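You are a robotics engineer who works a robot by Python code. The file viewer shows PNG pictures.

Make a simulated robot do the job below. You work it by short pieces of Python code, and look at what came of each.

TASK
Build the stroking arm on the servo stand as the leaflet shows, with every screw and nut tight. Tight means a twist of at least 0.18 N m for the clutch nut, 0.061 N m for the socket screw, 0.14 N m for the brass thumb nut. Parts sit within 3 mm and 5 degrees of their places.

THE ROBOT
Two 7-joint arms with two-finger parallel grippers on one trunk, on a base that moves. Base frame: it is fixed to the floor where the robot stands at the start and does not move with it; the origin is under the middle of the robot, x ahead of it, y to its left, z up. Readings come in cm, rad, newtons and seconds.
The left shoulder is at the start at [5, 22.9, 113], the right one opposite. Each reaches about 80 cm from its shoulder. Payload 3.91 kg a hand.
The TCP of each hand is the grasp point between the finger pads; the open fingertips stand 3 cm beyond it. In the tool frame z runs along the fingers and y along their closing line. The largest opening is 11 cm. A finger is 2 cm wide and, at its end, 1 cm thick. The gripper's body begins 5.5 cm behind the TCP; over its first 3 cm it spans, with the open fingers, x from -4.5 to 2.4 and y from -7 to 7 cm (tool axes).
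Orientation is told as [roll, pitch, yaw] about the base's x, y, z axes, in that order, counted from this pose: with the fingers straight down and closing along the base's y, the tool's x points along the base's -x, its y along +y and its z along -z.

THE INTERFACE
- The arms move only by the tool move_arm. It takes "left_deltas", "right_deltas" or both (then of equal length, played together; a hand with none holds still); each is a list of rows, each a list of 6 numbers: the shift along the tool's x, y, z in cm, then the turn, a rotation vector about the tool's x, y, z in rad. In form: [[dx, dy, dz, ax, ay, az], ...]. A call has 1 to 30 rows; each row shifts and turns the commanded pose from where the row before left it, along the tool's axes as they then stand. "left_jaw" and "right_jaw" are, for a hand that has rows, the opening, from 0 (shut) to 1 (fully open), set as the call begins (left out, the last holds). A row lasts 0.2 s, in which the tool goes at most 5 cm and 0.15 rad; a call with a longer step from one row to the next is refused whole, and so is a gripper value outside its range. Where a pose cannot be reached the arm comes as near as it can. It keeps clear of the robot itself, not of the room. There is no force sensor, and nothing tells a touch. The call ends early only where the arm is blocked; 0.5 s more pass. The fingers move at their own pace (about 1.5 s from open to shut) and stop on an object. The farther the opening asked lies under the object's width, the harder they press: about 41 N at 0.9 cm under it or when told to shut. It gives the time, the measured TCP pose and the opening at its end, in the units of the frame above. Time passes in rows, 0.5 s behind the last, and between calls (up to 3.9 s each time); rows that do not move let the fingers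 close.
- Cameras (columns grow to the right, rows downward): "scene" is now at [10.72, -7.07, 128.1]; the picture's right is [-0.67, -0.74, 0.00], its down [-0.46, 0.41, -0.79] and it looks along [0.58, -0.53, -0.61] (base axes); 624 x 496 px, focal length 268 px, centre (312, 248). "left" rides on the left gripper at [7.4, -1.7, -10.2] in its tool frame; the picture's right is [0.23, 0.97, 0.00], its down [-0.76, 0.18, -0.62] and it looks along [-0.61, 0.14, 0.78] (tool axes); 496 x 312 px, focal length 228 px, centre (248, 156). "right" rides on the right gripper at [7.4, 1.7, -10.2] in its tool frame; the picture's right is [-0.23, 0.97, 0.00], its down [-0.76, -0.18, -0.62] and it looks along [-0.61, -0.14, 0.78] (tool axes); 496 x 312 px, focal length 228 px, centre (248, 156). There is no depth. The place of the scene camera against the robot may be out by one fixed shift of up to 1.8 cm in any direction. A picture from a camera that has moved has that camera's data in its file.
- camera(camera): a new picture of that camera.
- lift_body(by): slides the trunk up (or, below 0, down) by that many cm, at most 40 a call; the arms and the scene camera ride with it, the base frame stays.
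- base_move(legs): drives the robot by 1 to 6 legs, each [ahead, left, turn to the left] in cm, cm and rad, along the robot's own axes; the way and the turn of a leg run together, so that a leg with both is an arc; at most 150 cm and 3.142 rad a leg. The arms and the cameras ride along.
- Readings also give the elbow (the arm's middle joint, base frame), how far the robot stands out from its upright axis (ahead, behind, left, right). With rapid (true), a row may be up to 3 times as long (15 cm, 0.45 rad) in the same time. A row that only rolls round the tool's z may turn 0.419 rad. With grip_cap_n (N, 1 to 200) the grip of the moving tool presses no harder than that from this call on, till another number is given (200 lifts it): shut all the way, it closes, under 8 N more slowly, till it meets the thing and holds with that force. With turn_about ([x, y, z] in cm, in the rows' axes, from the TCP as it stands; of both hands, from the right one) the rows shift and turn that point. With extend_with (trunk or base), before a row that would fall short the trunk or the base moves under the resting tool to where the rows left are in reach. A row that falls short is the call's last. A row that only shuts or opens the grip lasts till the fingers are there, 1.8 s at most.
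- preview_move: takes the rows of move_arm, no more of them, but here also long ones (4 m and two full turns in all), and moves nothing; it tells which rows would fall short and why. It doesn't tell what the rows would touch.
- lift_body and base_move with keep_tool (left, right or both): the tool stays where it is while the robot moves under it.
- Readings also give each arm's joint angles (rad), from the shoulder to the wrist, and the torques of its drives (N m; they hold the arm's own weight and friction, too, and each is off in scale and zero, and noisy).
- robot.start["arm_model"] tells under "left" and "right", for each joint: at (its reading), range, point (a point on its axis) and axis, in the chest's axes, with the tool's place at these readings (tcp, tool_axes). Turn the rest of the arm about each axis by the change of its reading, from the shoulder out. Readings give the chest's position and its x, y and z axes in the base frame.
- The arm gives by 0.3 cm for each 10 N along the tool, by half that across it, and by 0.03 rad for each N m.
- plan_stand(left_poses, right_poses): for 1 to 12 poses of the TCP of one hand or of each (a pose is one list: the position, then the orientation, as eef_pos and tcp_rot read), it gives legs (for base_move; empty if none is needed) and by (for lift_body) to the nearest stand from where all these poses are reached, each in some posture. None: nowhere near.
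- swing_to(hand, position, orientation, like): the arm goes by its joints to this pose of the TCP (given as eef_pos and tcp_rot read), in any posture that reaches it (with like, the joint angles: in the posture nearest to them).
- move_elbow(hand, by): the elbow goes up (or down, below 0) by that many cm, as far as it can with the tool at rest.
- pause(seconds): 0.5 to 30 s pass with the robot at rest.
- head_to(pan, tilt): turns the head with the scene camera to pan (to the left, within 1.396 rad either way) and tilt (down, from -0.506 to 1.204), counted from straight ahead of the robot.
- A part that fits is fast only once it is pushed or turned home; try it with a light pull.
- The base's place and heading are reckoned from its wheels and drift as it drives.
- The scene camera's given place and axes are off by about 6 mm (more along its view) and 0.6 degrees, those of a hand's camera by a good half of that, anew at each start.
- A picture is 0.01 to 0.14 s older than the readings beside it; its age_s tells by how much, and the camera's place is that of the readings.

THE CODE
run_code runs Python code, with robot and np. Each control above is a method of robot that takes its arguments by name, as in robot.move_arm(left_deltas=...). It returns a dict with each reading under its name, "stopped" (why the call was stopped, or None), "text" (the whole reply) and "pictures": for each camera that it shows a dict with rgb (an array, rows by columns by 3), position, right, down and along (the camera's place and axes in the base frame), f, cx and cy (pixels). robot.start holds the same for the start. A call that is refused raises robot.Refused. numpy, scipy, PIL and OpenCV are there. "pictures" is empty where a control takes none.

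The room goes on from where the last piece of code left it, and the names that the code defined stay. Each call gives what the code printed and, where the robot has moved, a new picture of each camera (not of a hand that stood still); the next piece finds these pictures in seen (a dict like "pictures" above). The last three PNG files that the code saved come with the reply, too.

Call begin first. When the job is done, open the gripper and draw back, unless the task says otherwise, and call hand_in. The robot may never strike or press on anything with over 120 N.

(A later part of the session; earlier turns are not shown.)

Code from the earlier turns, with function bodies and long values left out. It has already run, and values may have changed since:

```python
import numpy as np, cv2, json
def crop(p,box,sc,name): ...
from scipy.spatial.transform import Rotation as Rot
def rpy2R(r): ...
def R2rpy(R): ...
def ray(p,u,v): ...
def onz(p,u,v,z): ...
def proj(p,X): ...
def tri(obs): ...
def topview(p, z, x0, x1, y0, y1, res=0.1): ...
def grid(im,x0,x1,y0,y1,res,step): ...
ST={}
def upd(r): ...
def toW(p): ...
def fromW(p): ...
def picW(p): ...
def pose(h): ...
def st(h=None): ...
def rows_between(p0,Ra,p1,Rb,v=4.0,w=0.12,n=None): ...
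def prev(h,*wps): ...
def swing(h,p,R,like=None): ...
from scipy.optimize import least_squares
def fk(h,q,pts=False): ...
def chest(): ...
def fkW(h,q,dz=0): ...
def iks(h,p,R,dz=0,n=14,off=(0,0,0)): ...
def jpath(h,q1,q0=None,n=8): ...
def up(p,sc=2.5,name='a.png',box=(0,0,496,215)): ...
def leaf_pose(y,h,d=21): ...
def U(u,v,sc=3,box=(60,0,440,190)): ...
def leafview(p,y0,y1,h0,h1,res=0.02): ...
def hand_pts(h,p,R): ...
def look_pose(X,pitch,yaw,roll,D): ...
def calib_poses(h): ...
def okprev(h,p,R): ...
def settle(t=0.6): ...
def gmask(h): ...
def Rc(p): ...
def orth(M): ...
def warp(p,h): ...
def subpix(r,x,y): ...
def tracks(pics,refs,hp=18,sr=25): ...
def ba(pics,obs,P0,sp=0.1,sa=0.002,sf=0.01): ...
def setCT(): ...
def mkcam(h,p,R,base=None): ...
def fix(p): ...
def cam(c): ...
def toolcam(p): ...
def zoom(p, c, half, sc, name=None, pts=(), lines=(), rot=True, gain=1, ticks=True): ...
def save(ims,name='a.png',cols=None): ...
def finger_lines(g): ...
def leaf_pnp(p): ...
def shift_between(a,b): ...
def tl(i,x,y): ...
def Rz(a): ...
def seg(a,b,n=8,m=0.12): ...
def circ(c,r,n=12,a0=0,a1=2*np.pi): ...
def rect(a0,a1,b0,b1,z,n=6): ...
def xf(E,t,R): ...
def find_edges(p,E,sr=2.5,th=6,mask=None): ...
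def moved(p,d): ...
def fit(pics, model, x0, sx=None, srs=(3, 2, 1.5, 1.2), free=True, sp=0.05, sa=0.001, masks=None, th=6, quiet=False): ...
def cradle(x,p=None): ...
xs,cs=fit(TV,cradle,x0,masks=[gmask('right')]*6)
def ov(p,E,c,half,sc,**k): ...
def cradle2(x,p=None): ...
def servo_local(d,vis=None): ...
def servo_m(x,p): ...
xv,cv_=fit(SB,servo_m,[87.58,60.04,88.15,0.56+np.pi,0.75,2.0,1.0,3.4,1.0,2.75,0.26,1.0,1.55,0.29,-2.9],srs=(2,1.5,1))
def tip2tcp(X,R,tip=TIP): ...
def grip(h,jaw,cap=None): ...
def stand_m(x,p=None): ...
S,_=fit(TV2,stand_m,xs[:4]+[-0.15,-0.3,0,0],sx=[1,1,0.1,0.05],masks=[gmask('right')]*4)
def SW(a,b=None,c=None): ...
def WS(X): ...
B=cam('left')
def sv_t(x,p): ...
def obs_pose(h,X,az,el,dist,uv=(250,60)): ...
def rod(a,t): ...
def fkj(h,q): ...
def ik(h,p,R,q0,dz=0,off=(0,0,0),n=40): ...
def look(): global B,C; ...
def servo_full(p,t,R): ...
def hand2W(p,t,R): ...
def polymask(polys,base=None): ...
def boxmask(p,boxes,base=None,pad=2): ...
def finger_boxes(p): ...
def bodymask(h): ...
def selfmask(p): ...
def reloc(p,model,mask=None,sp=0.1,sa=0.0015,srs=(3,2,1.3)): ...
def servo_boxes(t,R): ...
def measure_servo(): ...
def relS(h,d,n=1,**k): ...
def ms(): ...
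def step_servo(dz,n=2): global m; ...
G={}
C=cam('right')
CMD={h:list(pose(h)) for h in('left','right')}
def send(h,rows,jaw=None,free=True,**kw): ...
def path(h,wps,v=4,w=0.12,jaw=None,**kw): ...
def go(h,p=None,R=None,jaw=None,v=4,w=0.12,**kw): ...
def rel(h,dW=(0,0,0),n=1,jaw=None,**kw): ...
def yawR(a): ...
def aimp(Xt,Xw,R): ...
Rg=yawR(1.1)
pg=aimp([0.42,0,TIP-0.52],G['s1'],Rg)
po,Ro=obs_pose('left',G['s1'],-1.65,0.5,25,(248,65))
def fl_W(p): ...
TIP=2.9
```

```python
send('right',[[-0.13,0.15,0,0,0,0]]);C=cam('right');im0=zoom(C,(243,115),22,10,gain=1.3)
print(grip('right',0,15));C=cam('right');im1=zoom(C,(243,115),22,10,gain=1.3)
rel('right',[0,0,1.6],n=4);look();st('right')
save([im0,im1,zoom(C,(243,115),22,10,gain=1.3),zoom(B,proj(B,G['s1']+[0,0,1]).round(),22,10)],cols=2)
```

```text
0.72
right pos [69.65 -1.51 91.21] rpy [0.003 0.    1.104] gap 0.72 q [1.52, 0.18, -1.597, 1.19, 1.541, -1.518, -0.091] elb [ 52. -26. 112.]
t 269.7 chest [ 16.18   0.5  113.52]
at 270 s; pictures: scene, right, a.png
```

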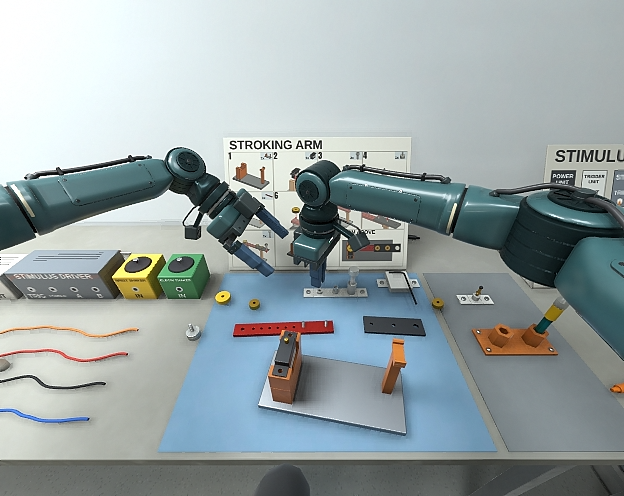

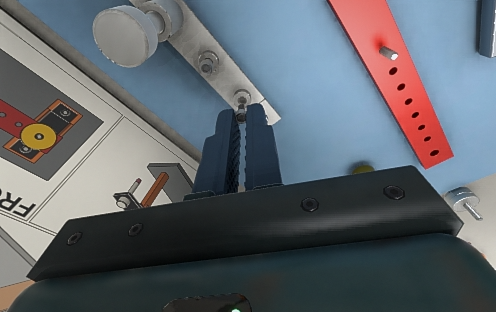

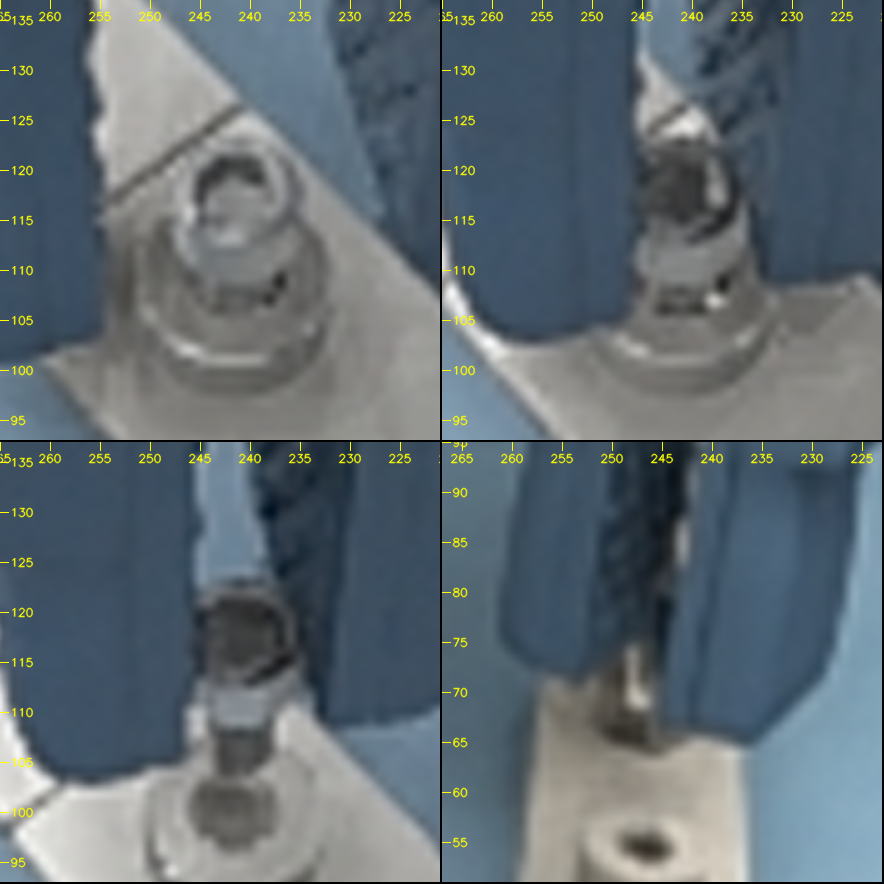

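```python
path('right',[(CMD['right'][0]+[0,0,6],None),([70,-2,97.5],yawR(-0.05))],v=3)
look();SH=[(B,C)]
go('right',R=yawR(1.45));look();SH.append((B,C))
ims=[]
for B_,C_ in SH:
    X=C_['tcp']+C_['R']@[0.42,0,2.35];ims.append(zoom(B_,proj(B_,X).round(),22,14,pts=[X,X+[0,0,-1.6]],lines=fl_W(C_)))
t=toolcam(C);ims.append(zoom(t,(242,112),22,14,pts=[np.array([0.42,0,2.35]),np.array([0.42,0,3.95])]))
save(ims,cols=2)
```

```text
at 275 s; pictures: scene, right, a.png
```

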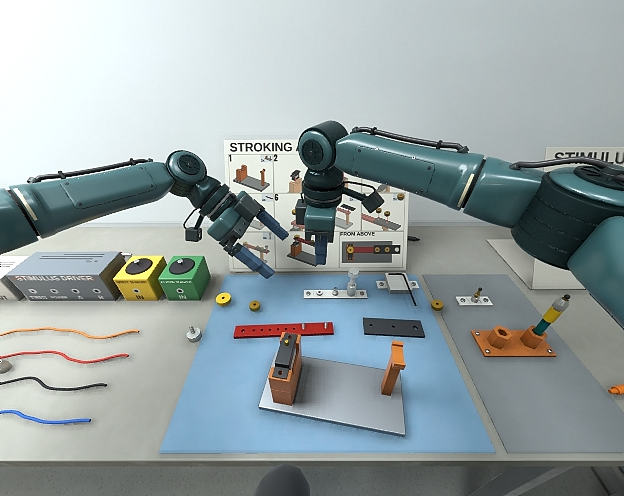

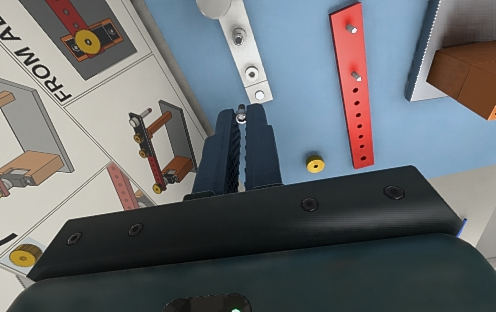

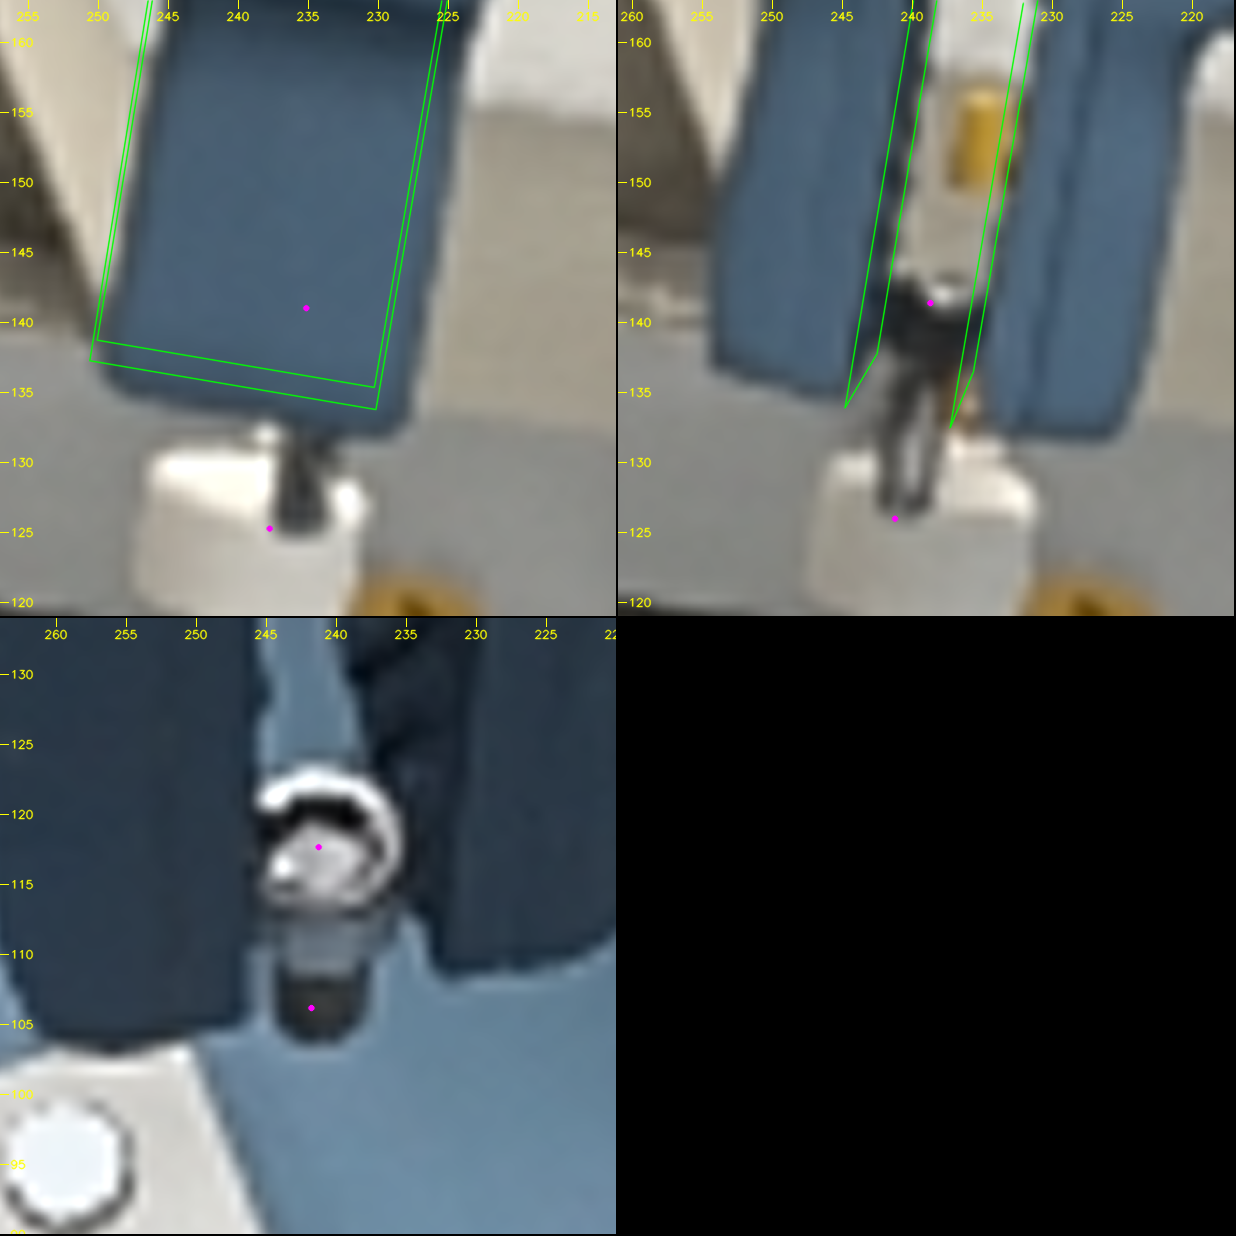

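```python
st_=np.array([0.45,-0.02,3.95])
po,Ro=obs_pose('left',SW(0.5,0,0.8),S[3]-np.pi/2+0.12,0.36,26,(248,65));print(po,R2rpy(Ro),hand_pts('left',po,Ro).round(1),ik('left',po,Ro,ST['left_joint angles']))
Rp=yawR(S[3])
path('left',[([62,20,106],None)],v=3)
path('right',[([68,-2,104],yawR(0.5)),(aimp(st_,SW(2.745,0,5),Rp),Rp)],v=3)
C=cam('right');V1=[C]
go('right',aimp(st_,SW(2.745,0,1.3),Rp),v=2)
print(okprev('left',po,Ro))
path('left',[(po+[0,6,2],Ro),(po,Ro)],v=3);look();st();V1+=[C,B]
def base_edges():
    X,Y,Z,ya,hole,ai,ao,bw,rh,pz,pa0,pa1,pb0,pb1=xs
    E=[seg([s1*ai,s2*bw,0],[s1*ao,s2*bw,0],6) for s1 in(1,-1) for s2 in(1,-1)]+[rect(pa0,pa1,pb0,pb1,pz,14)]
    return np.vstack(E)
def scene_m(p,sv):
    E=[base_edges()];c=WS(p['position']);X,Y,Z,ya,hole,ai,ao,bw,rh,pz=xs[:10]
    L=xf(servo_local(xv[4:]),[sv[0],sv[1],sv[2]],Rz(sv[3]));E.append(L)
    sa=np.sign(c[0]) if abs(c[0])>ao else 0;sb=np.sign(c[1]) if abs(c[1])>bw else 0
    far=seg([0,0,90],[1,0,90],8)
    E.append(seg([sa*ao,-bw,0],[sa*ao,bw,0],8) if sa else far)
    for s1 in(1,-1): E.append(seg([s1*ao,sb*bw,0],[s1*ao,sb*bw,pz],8) if abs(c[1])>8 else far);E.append(seg([s1*ai,sb*bw,0],[s1*ai,sb*bw,-1.7],8) if abs(c[1])>8 else far)
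    return xf(np.vstack(E),S[:3],Rz(S[3]))
def worldmask(p,others=()):
    bx=[(S[:3],Rz(S[3]),(-3.5,-1.4,-7),(3.5,1.4,-1.8))]*0
    for o in others: bx+=finger_boxes(o)
    return boxmask(p,bx,selfmask(p))
SVp,cs_=fit(V1,lambda x,p:scene_m(p,x),[-0.03,0,0.26,0],sx=[.1,.1,.03,.02],masks=[worldmask(V1[0]),worldmask(C),worldmask(B,[C])],sp=0.08,srs=(2.5,1.5,1))
save([ov(c,scene_m(c,SVp),proj(c,SW(1,0,0.5)).round(),50,6.5,gain=1.3) for c in cs_],cols=2)
```

```text
[ 52.434  15.895 103.488] [ 0.    -0.92  -1.701] [[ 59.1  13.2 100.9]
 [ 59.   12.  102.5]
 [ 45.3  15.  100.9]
 [ 45.1  13.8 102.5]
 [ 59.6  16.6 110.4]
 [ 45.7  18.4 110.4]
 [ 60.1  20.8 104.9]
 [ 46.2  22.6 104.9]
 [ 51.9  29.3 101. ]] (array([ 1.376,  1.235, -1.313,  2.094,  2.294, -1.088, -1.006]), np.float64(2.4836294446187032e-14), np.float64(0.4191523192155997))
(True, 'every row is in reach')
left pos [ 52.32  15.74 103.75] rpy [ 0.006 -0.92  -1.706] gap 10.99 q [1.585, 1.243, -1.534, 2.098, 2.356, -1.04, -1.047] elb [ 33.  52. 114.]
right pos [53.31  2.61 98.99] rpy [-0.002 -0.006 -0.173] gap 0.72 q [1.665, 0.22, -1.534, 1.805, 1.67, -1.607, 1.763] elb [ 52. -27. 116.]
t 283.2 chest [ 16.27   0.42 113.61]
fit [-0.027 -0.024  0.217  0.005] sd [0.01  0.007 0.014 0.002] n 352 med 0.24
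at 283 s; pictures: scene, right, left, a.png
```

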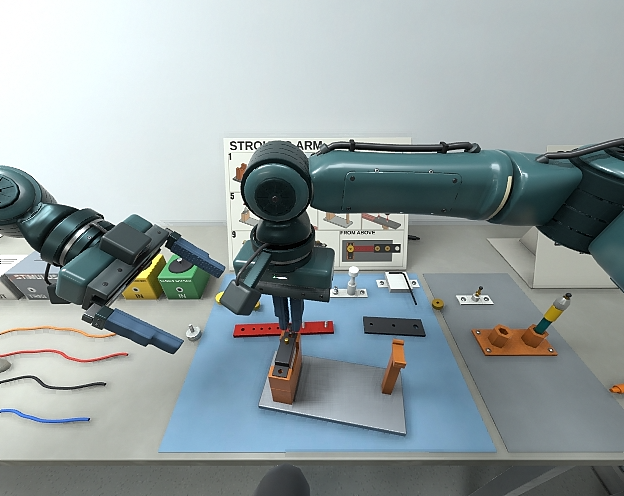

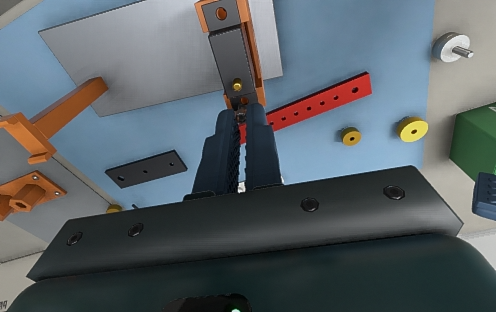

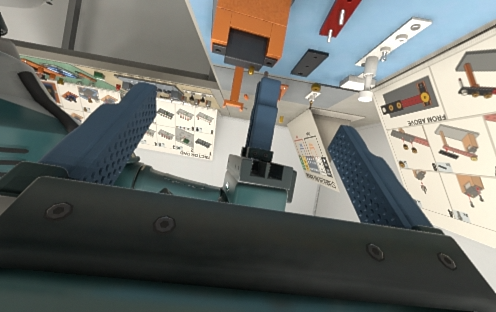

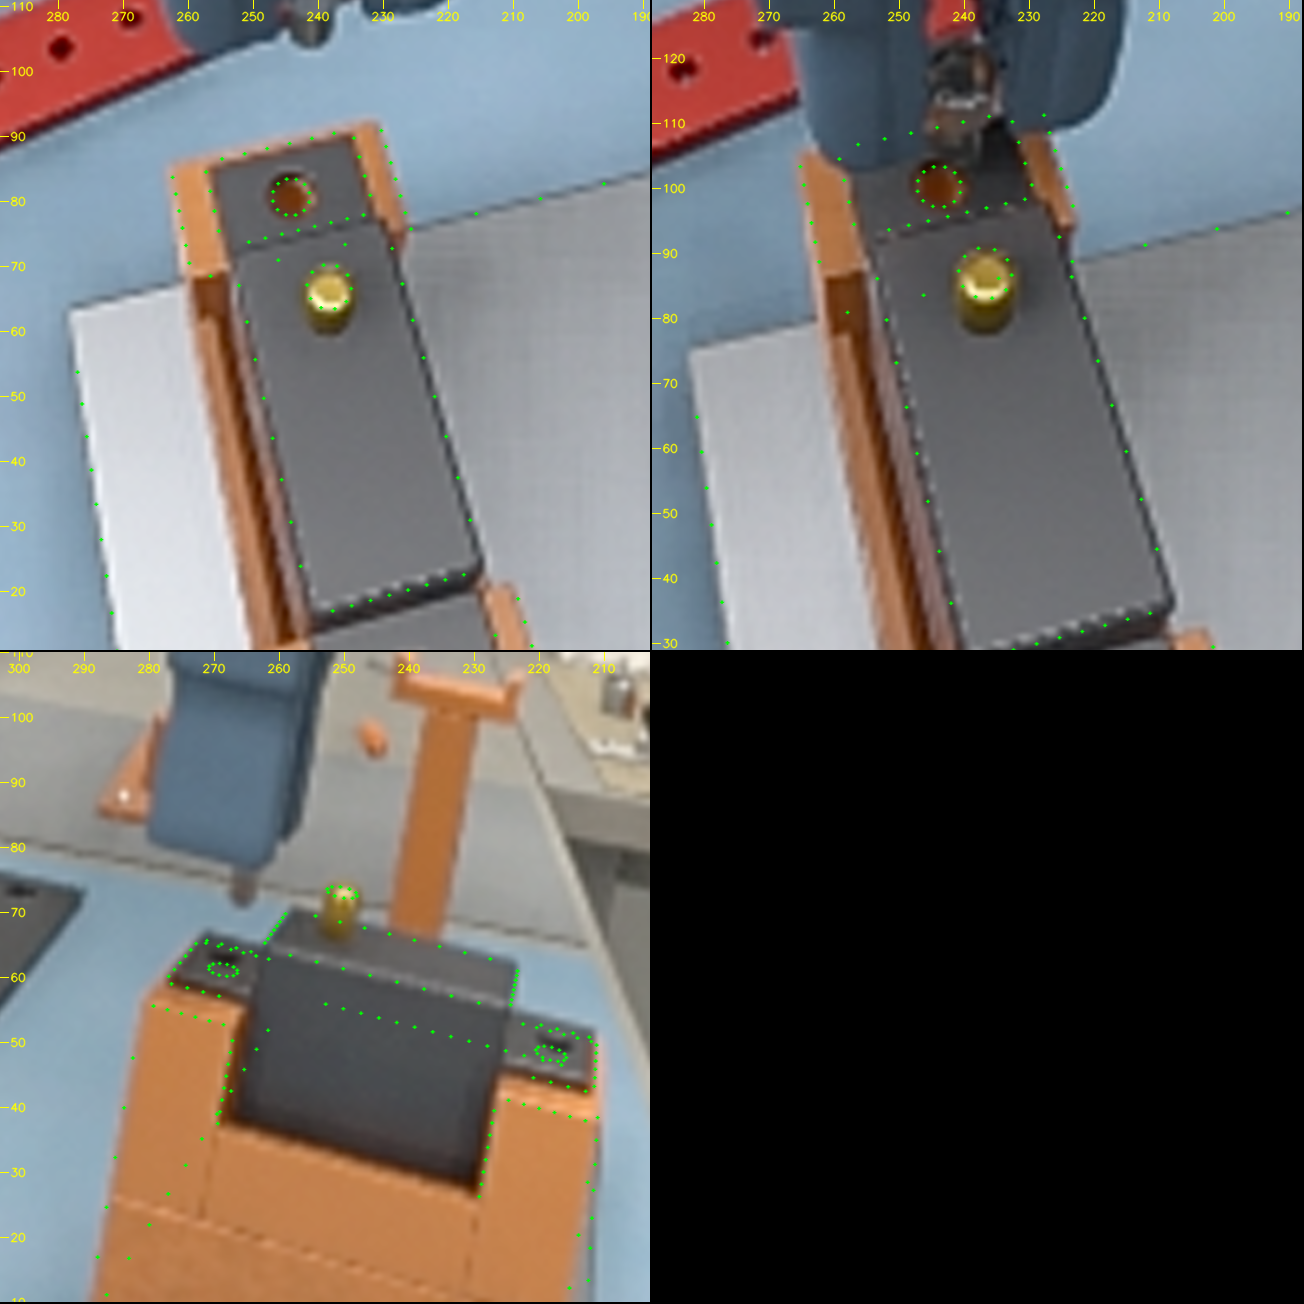

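```python
def shiftcam(p,pairs,sp=0.1,sa=0.0015):
    f=lambda d:np.r_[np.concatenate([proj(moved(p,d),X)-uv for X,uv in pairs])/0.25,d[:3]/sp,d[3:]/sa]
    return moved(p,least_squares(f,np.zeros(6)).x)
Bs=shiftcam(B,[(SW(2.72,-0.01,0.25),(268.3,62.9)),(SW(-2.77,-0.03,0.25),(217.6,49.4))]);print(Bs['tcp']-B['tcp'])
def sm2(x,p):
    global xv
    old=xv.copy();xv=xv.copy();xv[4]=x[4];xv[5]=x[5];xv[6]=x[6];xv[12]=x[7];xv[9]=2.745
    E=scene_m(p,x[:4]);xv=old;return E
x_,cs_=fit([cs_[0],cs_[1],Bs],sm2,[-0.03,-0.02,0.25,0.005,0.8,1.98,0.96,1.6],sx=[.1,.1,.02,.02,.1,.05,.05,.1],masks=[worldmask(V1[0]),worldmask(C),worldmask(B,[C])],sp=0.04,srs=(1,1,0.8))
SVp=x_[:4];xv[4],xv[5],xv[6],xv[12]=x_[4:];xv[9]=2.745
Cr_,Br_=cs_[1],cs_[2];tip=Cr_['tcp']+Cr_['R']@st_;print('tip by own cam',WS(tip))
save([ov(c,scene_m(c,SVp),proj(c,SW(2,0,0.8)).round(),28,11,gain=1.3,pts=[tip]) for c in (Cr_,Br_)],cols=2)
```

```text
[ 0.213  0.001 -0.102]
fit [-0.021 -0.032  0.234  0.003  0.765  1.969  1.001  1.563] sd [0.01  0.007 0.013 0.002 0.014 0.006 0.006 0.02 ] n 365 med 0.2
tip by own cam [ 2.645 -0.162  1.114]
at 283 s; pictures: a.png
```

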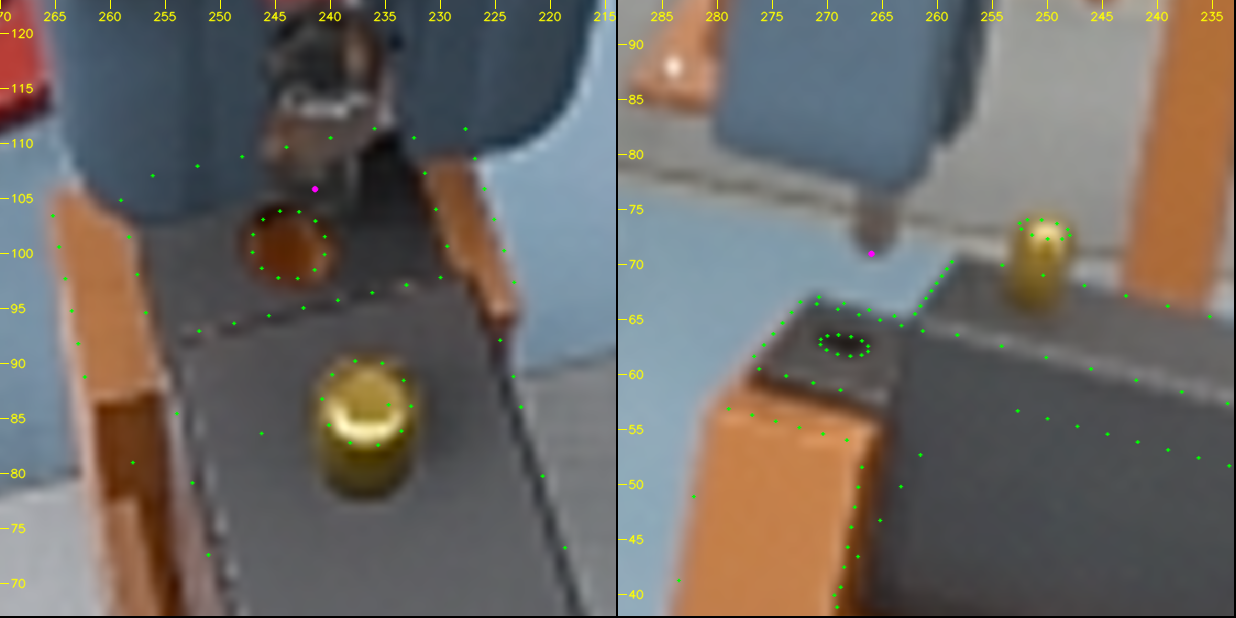

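```python
def still(p,ref):  # same camera pose as ref, new picture
    q=dict(ref);q['rgb']=p['rgb'];q.pop('_s',None);return q
def tipnow(h,Xt,show=None,obs=None,extra=()):
    global B,C
    W=cam(h);Wr=reloc(W,lambda q:scene_m(q,SVp),boxmask(W,[(W['tcp'],W['R'],lo,hi) for lo,hi in extra],worldmask(W)),sp=0.08,srs=(2.5,1.5,1))
    tip=Wr['tcp']+Wr['R']@Xt
    if show is not None:
        O=still(cam(obs['cam']),obs)
        save([ov(Wr,scene_m(Wr,SVp),proj(Wr,show).round(),25,12,gain=1.4,pts=[tip]),zoom(O,proj(O,show).round(),20,15,gain=1.3,pts=[tip])],cols=2)
    return WS(tip)
HF=np.array([2.735,-0.012]);HN=np.array([-2.755,-0.02])
def center(h,Xt,tgt,tol=0.04,n=4,**k):
    for i in range(n):
        m=tipnow(h,Xt,**k);e=tgt-m[:2];print('  tip',m)
        if np.linalg.norm(e)<tol: break
        if i<n-1: relS(h,[e[0]*0.7,e[1]*0.7,0])
    return m
relS('right',[0.1,0.15,-0.62])
m=center('right',st_,HF,0.05)
print(tipnow('right',st_,SW(2.7,0,0.6),Br_))
```

```text
tip [ 2.885 -0.037  0.566]
  tip [ 2.789 -0.039  0.53 ]
  tip [2.743 0.051 0.604]
  tip [2.769 0.056 0.643]
[2.757 0.058 0.636]
at 285 s; pictures: scene, right, a.png
```

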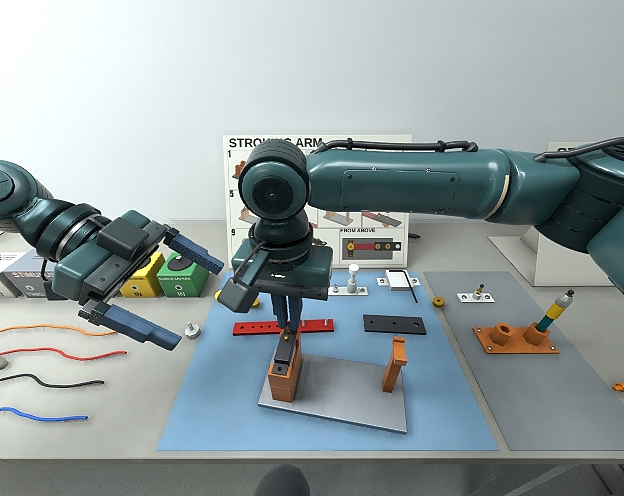

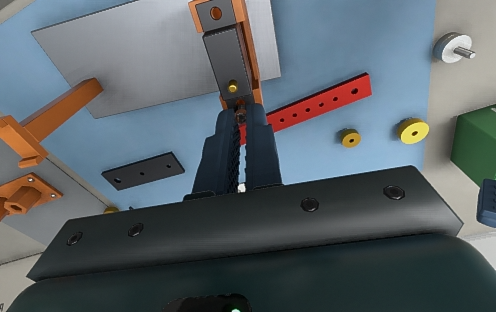

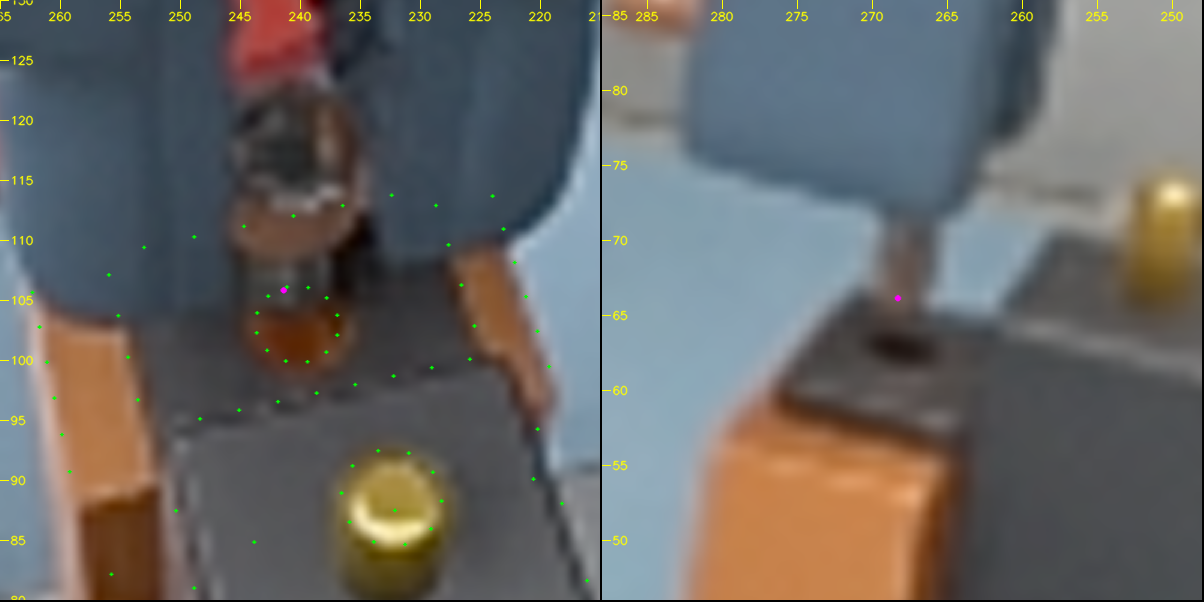

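```python
relS('right',[0,-0.045,-0.27]);print(tipnow('right',st_))
relS('right',[0,0,-0.33],free=False)
print(tipnow('right',st_,SW(2.7,0,0.6),Br_),ST['right_joint torques'],WS(CMD['right'][0]+CMD['right'][1]@st_))
```

```text
[ 2.805 -0.062  0.438]
[ 2.8   -0.08   0.082] [12.34, 0.63, 6.24, -0.46, -0.05, 0.04, 0.0] [2.686 0.039 0.072]
at 286 s; pictures: scene, right, a.png
```

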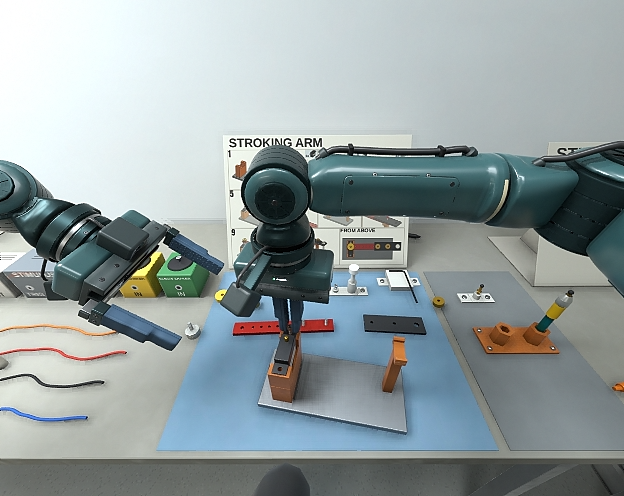

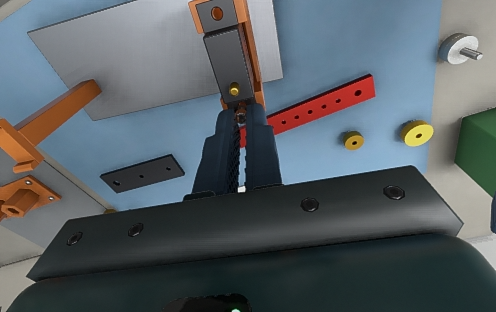

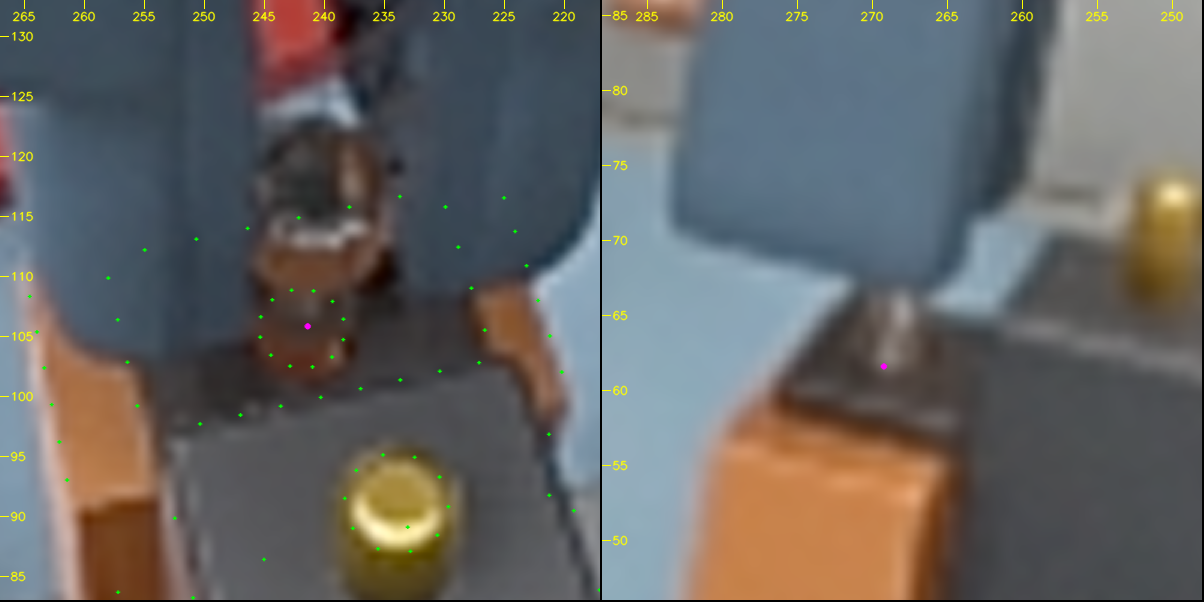

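```python
def cmdtip(h,Xt): return WS(CMD[h][0]+CMD[h][1]@Xt)
relS('right',[-0.04,0.04,0],free=False);ims=[]
for i in range(3):
    relS('right',[0,0,-0.22],free=False);m=tipnow('right',st_);print(m,cmdtip('right',st_),ST['right_joint torques'][:4])
    look();ims+=[zoom(C,(241,112),16,10,gain=1.4),zoom(B,(268,66),16,10,gain=1.3)]
    if m[2]-cmdtip('right',st_)[2]>0.17: break
save(ims,cols=2)
```

```text
[ 2.679  0.01  -0.146] [ 2.646  0.079 -0.148] [12.03, 0.66, 6.23, -0.45]
[ 2.702  0.005 -0.442] [ 2.646  0.079 -0.368] [12.14, 0.12, 6.25, -0.34]
[ 2.721 -0.013 -0.553] [ 2.646  0.079 -0.588] [11.11, 0.24, 5.8, -0.16]
at 288 s; pictures: scene, right, a.png
```

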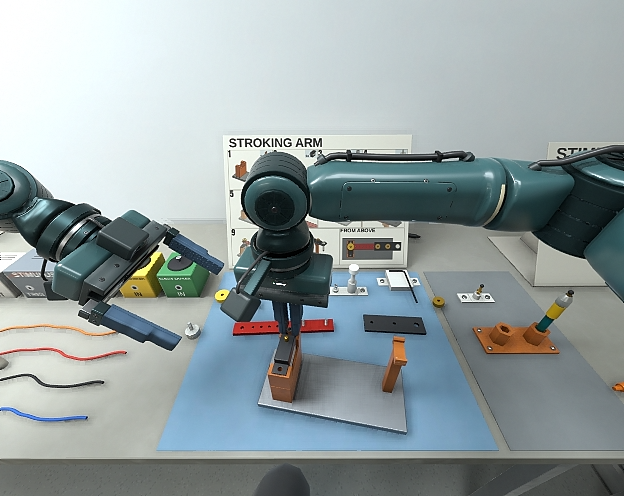

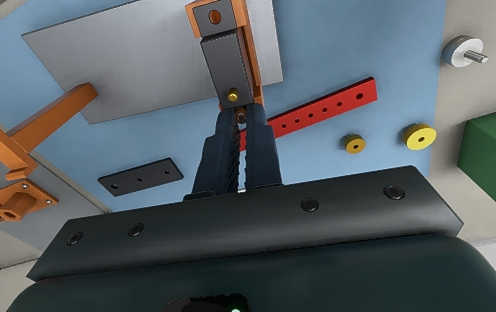

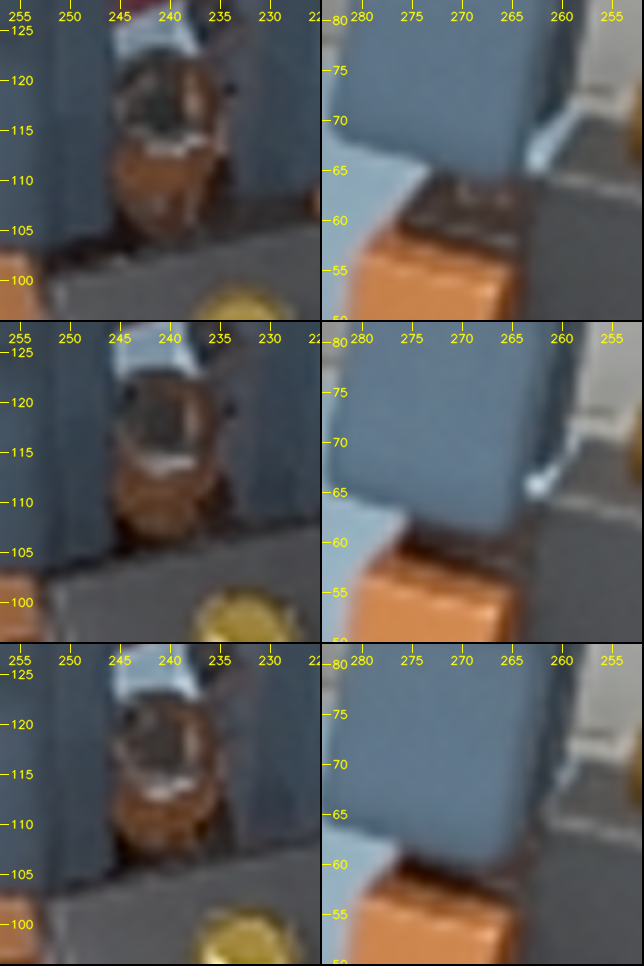

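```python
def turn_rows(h,Xt,ang,axisW=(0,0,1),dz=0,w=0.1):
    p,R=CMD[h];X=p+R@Xt;n=max(1,int(np.ceil(abs(ang)/w)));rows=[];p0,Ra=p,R;ax=np.array(axisW,float)
    for i in range(1,n+1):
        Rn=Rot.from_rotvec(ax*ang*i/n).as_matrix()@R;pn=X+ax*dz*i/n-Rn@Xt
        rows+=rows_between(p0,Ra,pn,Rn,n=1);p0,Ra=pn,Rn
    return rows
relS('right',[0,0,-0.13],free=False);m=tipnow('right',st_);print(m,cmdtip('right',st_),ST['right_joint torques'])
send('right',turn_rows('right',st_,-0.14,w=0.05),free=False);m=tipnow('right',st_);print(m,cmdtip('right',st_),ST['right_joint torques'])
C=cam('right');im0=zoom(C,(241,112),20,10,gain=1.4)
send('right',turn_rows('right',st_,0.0,dz=0.1),free=False)
grip('right',0.14);C=cam('right');im1=zoom(C,(241,112),20,10,gain=1.4)
relS('right',[0.1,0,2.0],n=3);look()
save([im0,im1,zoom(C,proj(C,SW(2.74,0,0.7)).round(),20,10,gain=1.4),zoom(B,(268,66),13,15,gain=1.3)],cols=2)
```

```text
[ 2.724 -0.012 -0.552] [ 2.646  0.079 -0.718] [10.4, -0.98, 5.16, -0.7, -0.15, 0.62, -0.05]
[ 2.733 -0.019 -0.565] [ 2.646  0.079 -0.718] [11.32, -1.17, 5.23, -0.74, 0.01, 0.64, -0.02]
at 292 s; pictures: scene, right, a.png
```

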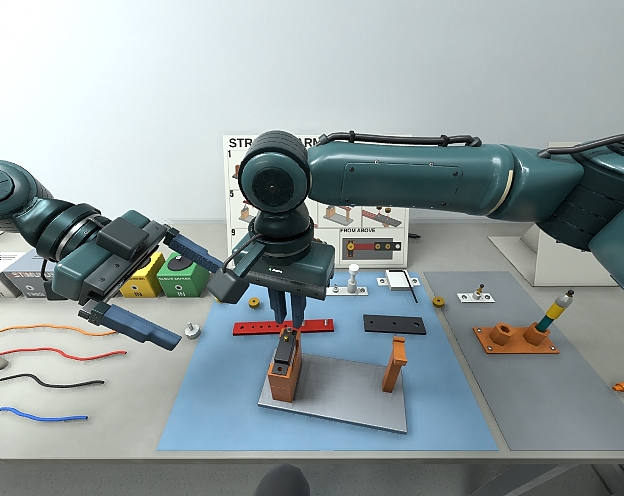

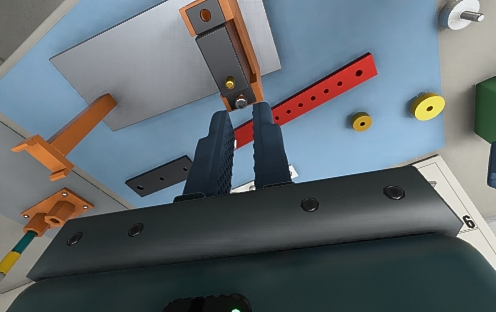

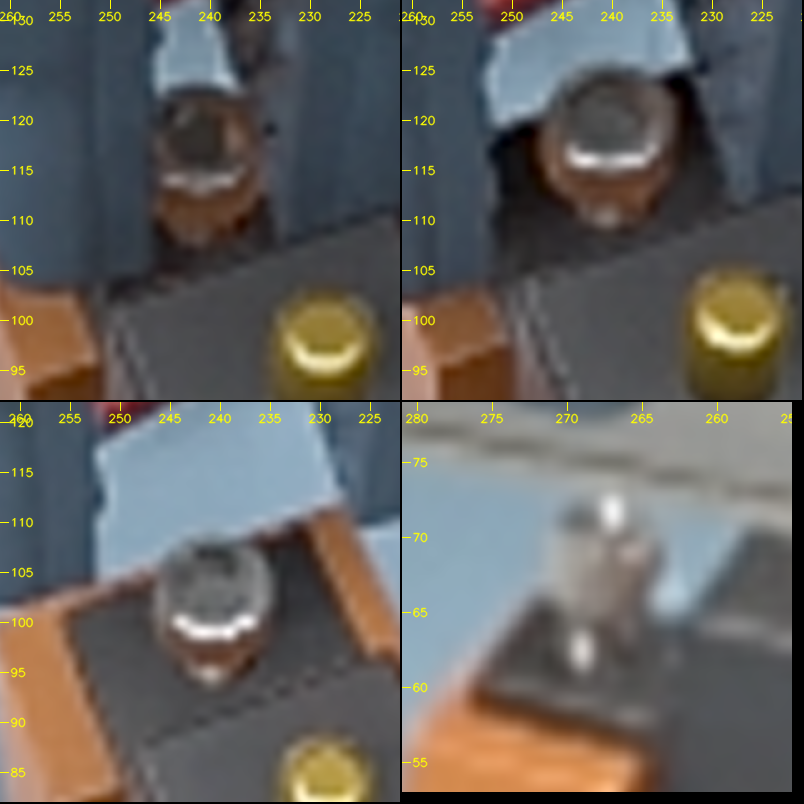

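```python
Rg=yawR(0.85);pg=aimp([0.45,0,2.35],G['s2'],Rg)
path('right',[(CMD['right'][0]+[0,0,4],None),([62,-2,103],yawR(0.3)),(pg+[0,0,8],Rg)],jaw=0.16,v=3)
go('right',pg+[0,0,1.2],v=2);C=cam('right');im0=zoom(C,proj(C,G['s2']).round(),(70,45),7,pts=[G['s2']],gain=1.3);save([im0]);print(C['R'].T@(G['s2']-C['tcp']))
```

```text
[0.357 0.195 3.687]
at 296 s; pictures: scene, right, a.png
```

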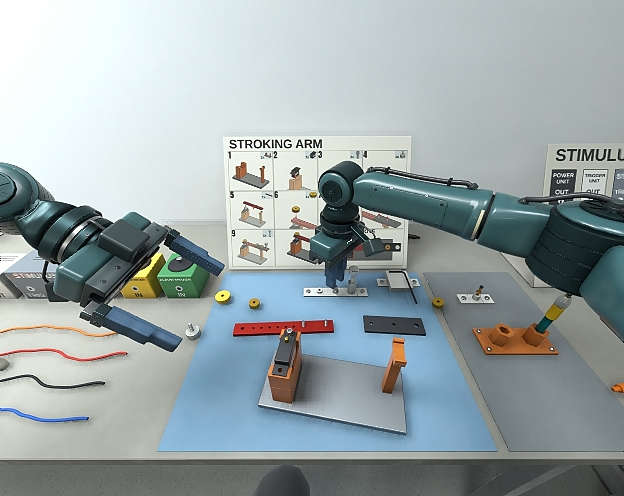

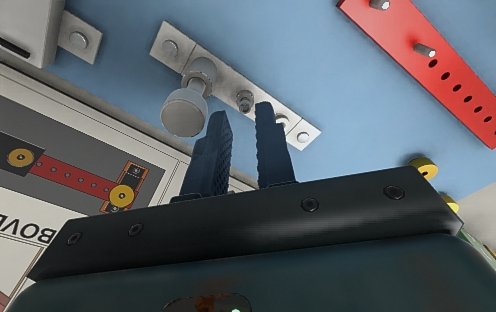

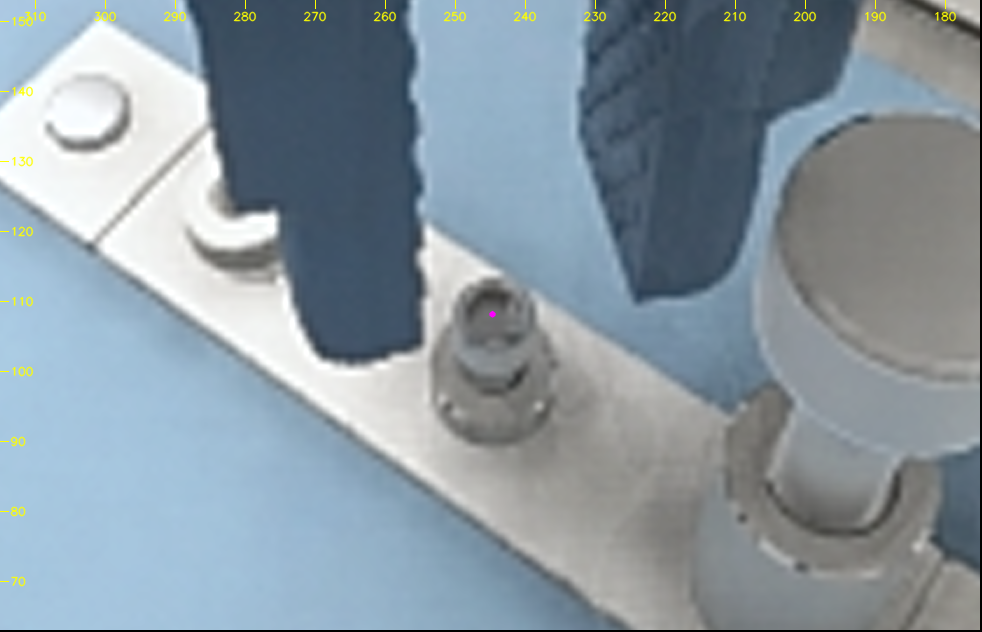

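```python
send('right',[[-0.045,0.085,0.65,0,0,0]]*2,free=False);C=cam('right');print(C['R'].T@(G['s2']-C['tcp']))
save([zoom(C,(243,115),22,14,pts=[G['s2'],C['tcp']+C['R']@[0.43,0,2.35]],gain=1.3)])
```

```text
[ 0.518 -0.076  2.338]
at 297 s; pictures: scene, right, a.png
```

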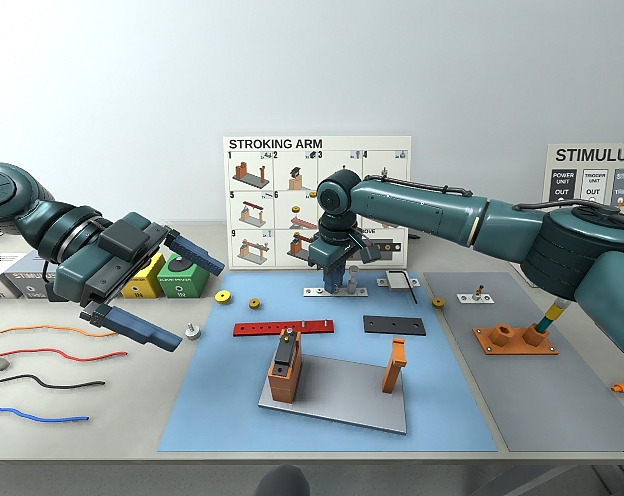

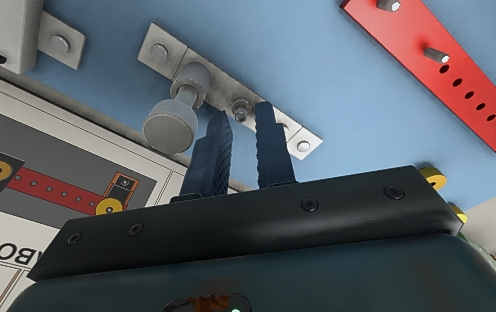

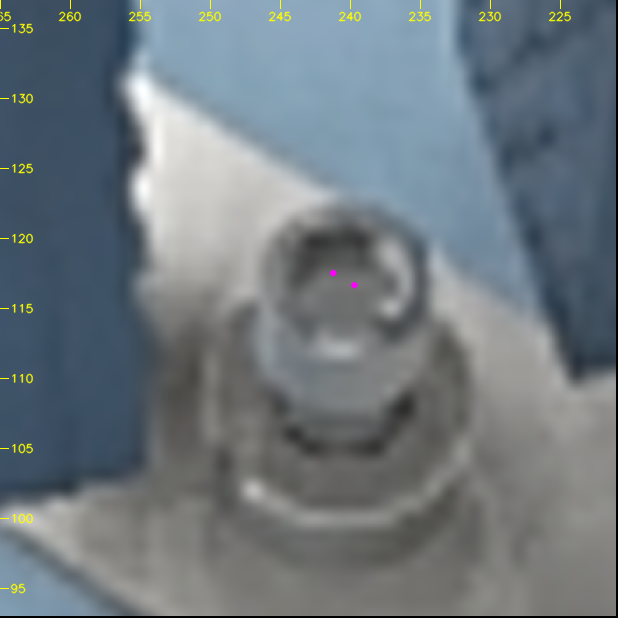

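```python
print(grip('right',0,15));rel('right',[0,0,1.6],n=4);C=cam('right');im0=zoom(toolcam(C),(242,112),20,12,gain=1.3,pts=[np.array([0.48,0,2.35]),np.array([0.48,0,3.95])])
Rp=yawR(S[3]+np.pi);st2=np.array([0.48,-0.01,3.95])
path('right',[(CMD['right'][0]+[0,0,9],None),([60,-3,104],yawR(1.9)),(aimp(st2,SW(-2.755,0,5),Rp),Rp)],v=3)
go('right',aimp(st2,SW(-2.755,0,1.3),Rp),v=2);st('right')
print(tipnow('right',st2,SW(-2.7,0,0.8),Br_))
C=cam('right');save([im0,zoom(toolcam(C),(242,112),20,12,gain=1.3,pts=[np.array([0.48,0,2.35]),np.array([0.48,0,3.95])])],'b.png')
```

```text
0.73
right pos [47.25  3.86 98.84] rpy [-0.004 -0.005  2.967] gap 0.72 q [1.639, 0.176, -1.461, 1.963, 1.684, -1.653, -1.169] elb [ 52. -26. 115.]
t 304.6 chest [ 16.27   0.48 112.81]
[-2.655 -0.165  1.317]
at 305 s; pictures: scene, right, a.png, b.png
```

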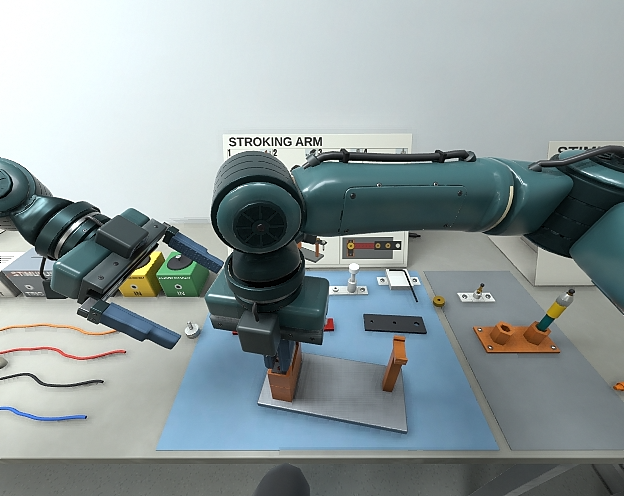

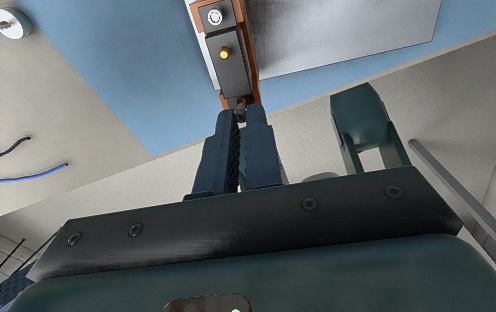

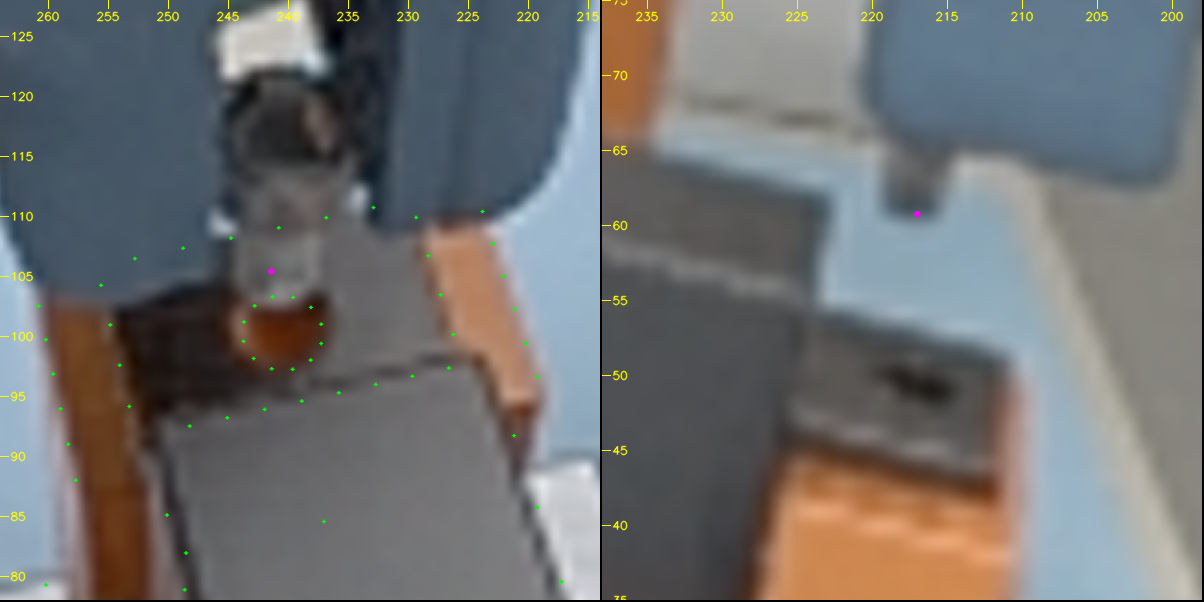

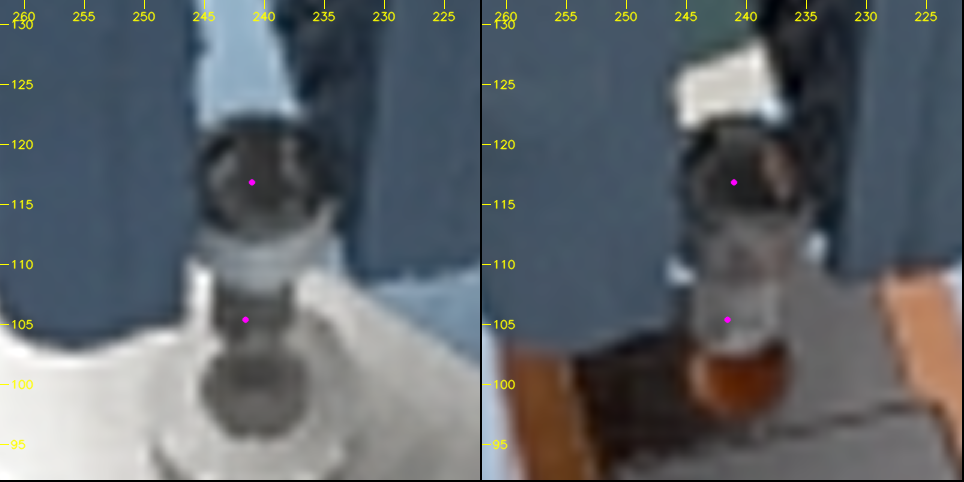

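```python
st2=np.array([0.47,-0.04,3.95]);m=tipnow('right',st2);print(m)
relS('right',[HN[0]-m[0],HN[1]-m[1],0.45-m[2]])
m=center('right',st2,HN,0.05,n=5)
relS('right',[0,0,0.08-m[2]],free=False)
print(tipnow('right',st2,SW(-2.7,0,0.6),Br_),ST['right_joint torques'],cmdtip('right',st2))
```

```text
[-2.666 -0.136  1.319]
  tip [-2.8   -0.031  0.481]
[-2.761 -0.012  0.145] [11.24, 0.67, 6.08, -0.67, -0.09, 0.01, -0.07] [-2.868  0.132 -0.01 ]
at 306 s; pictures: scene, right, a.png
```

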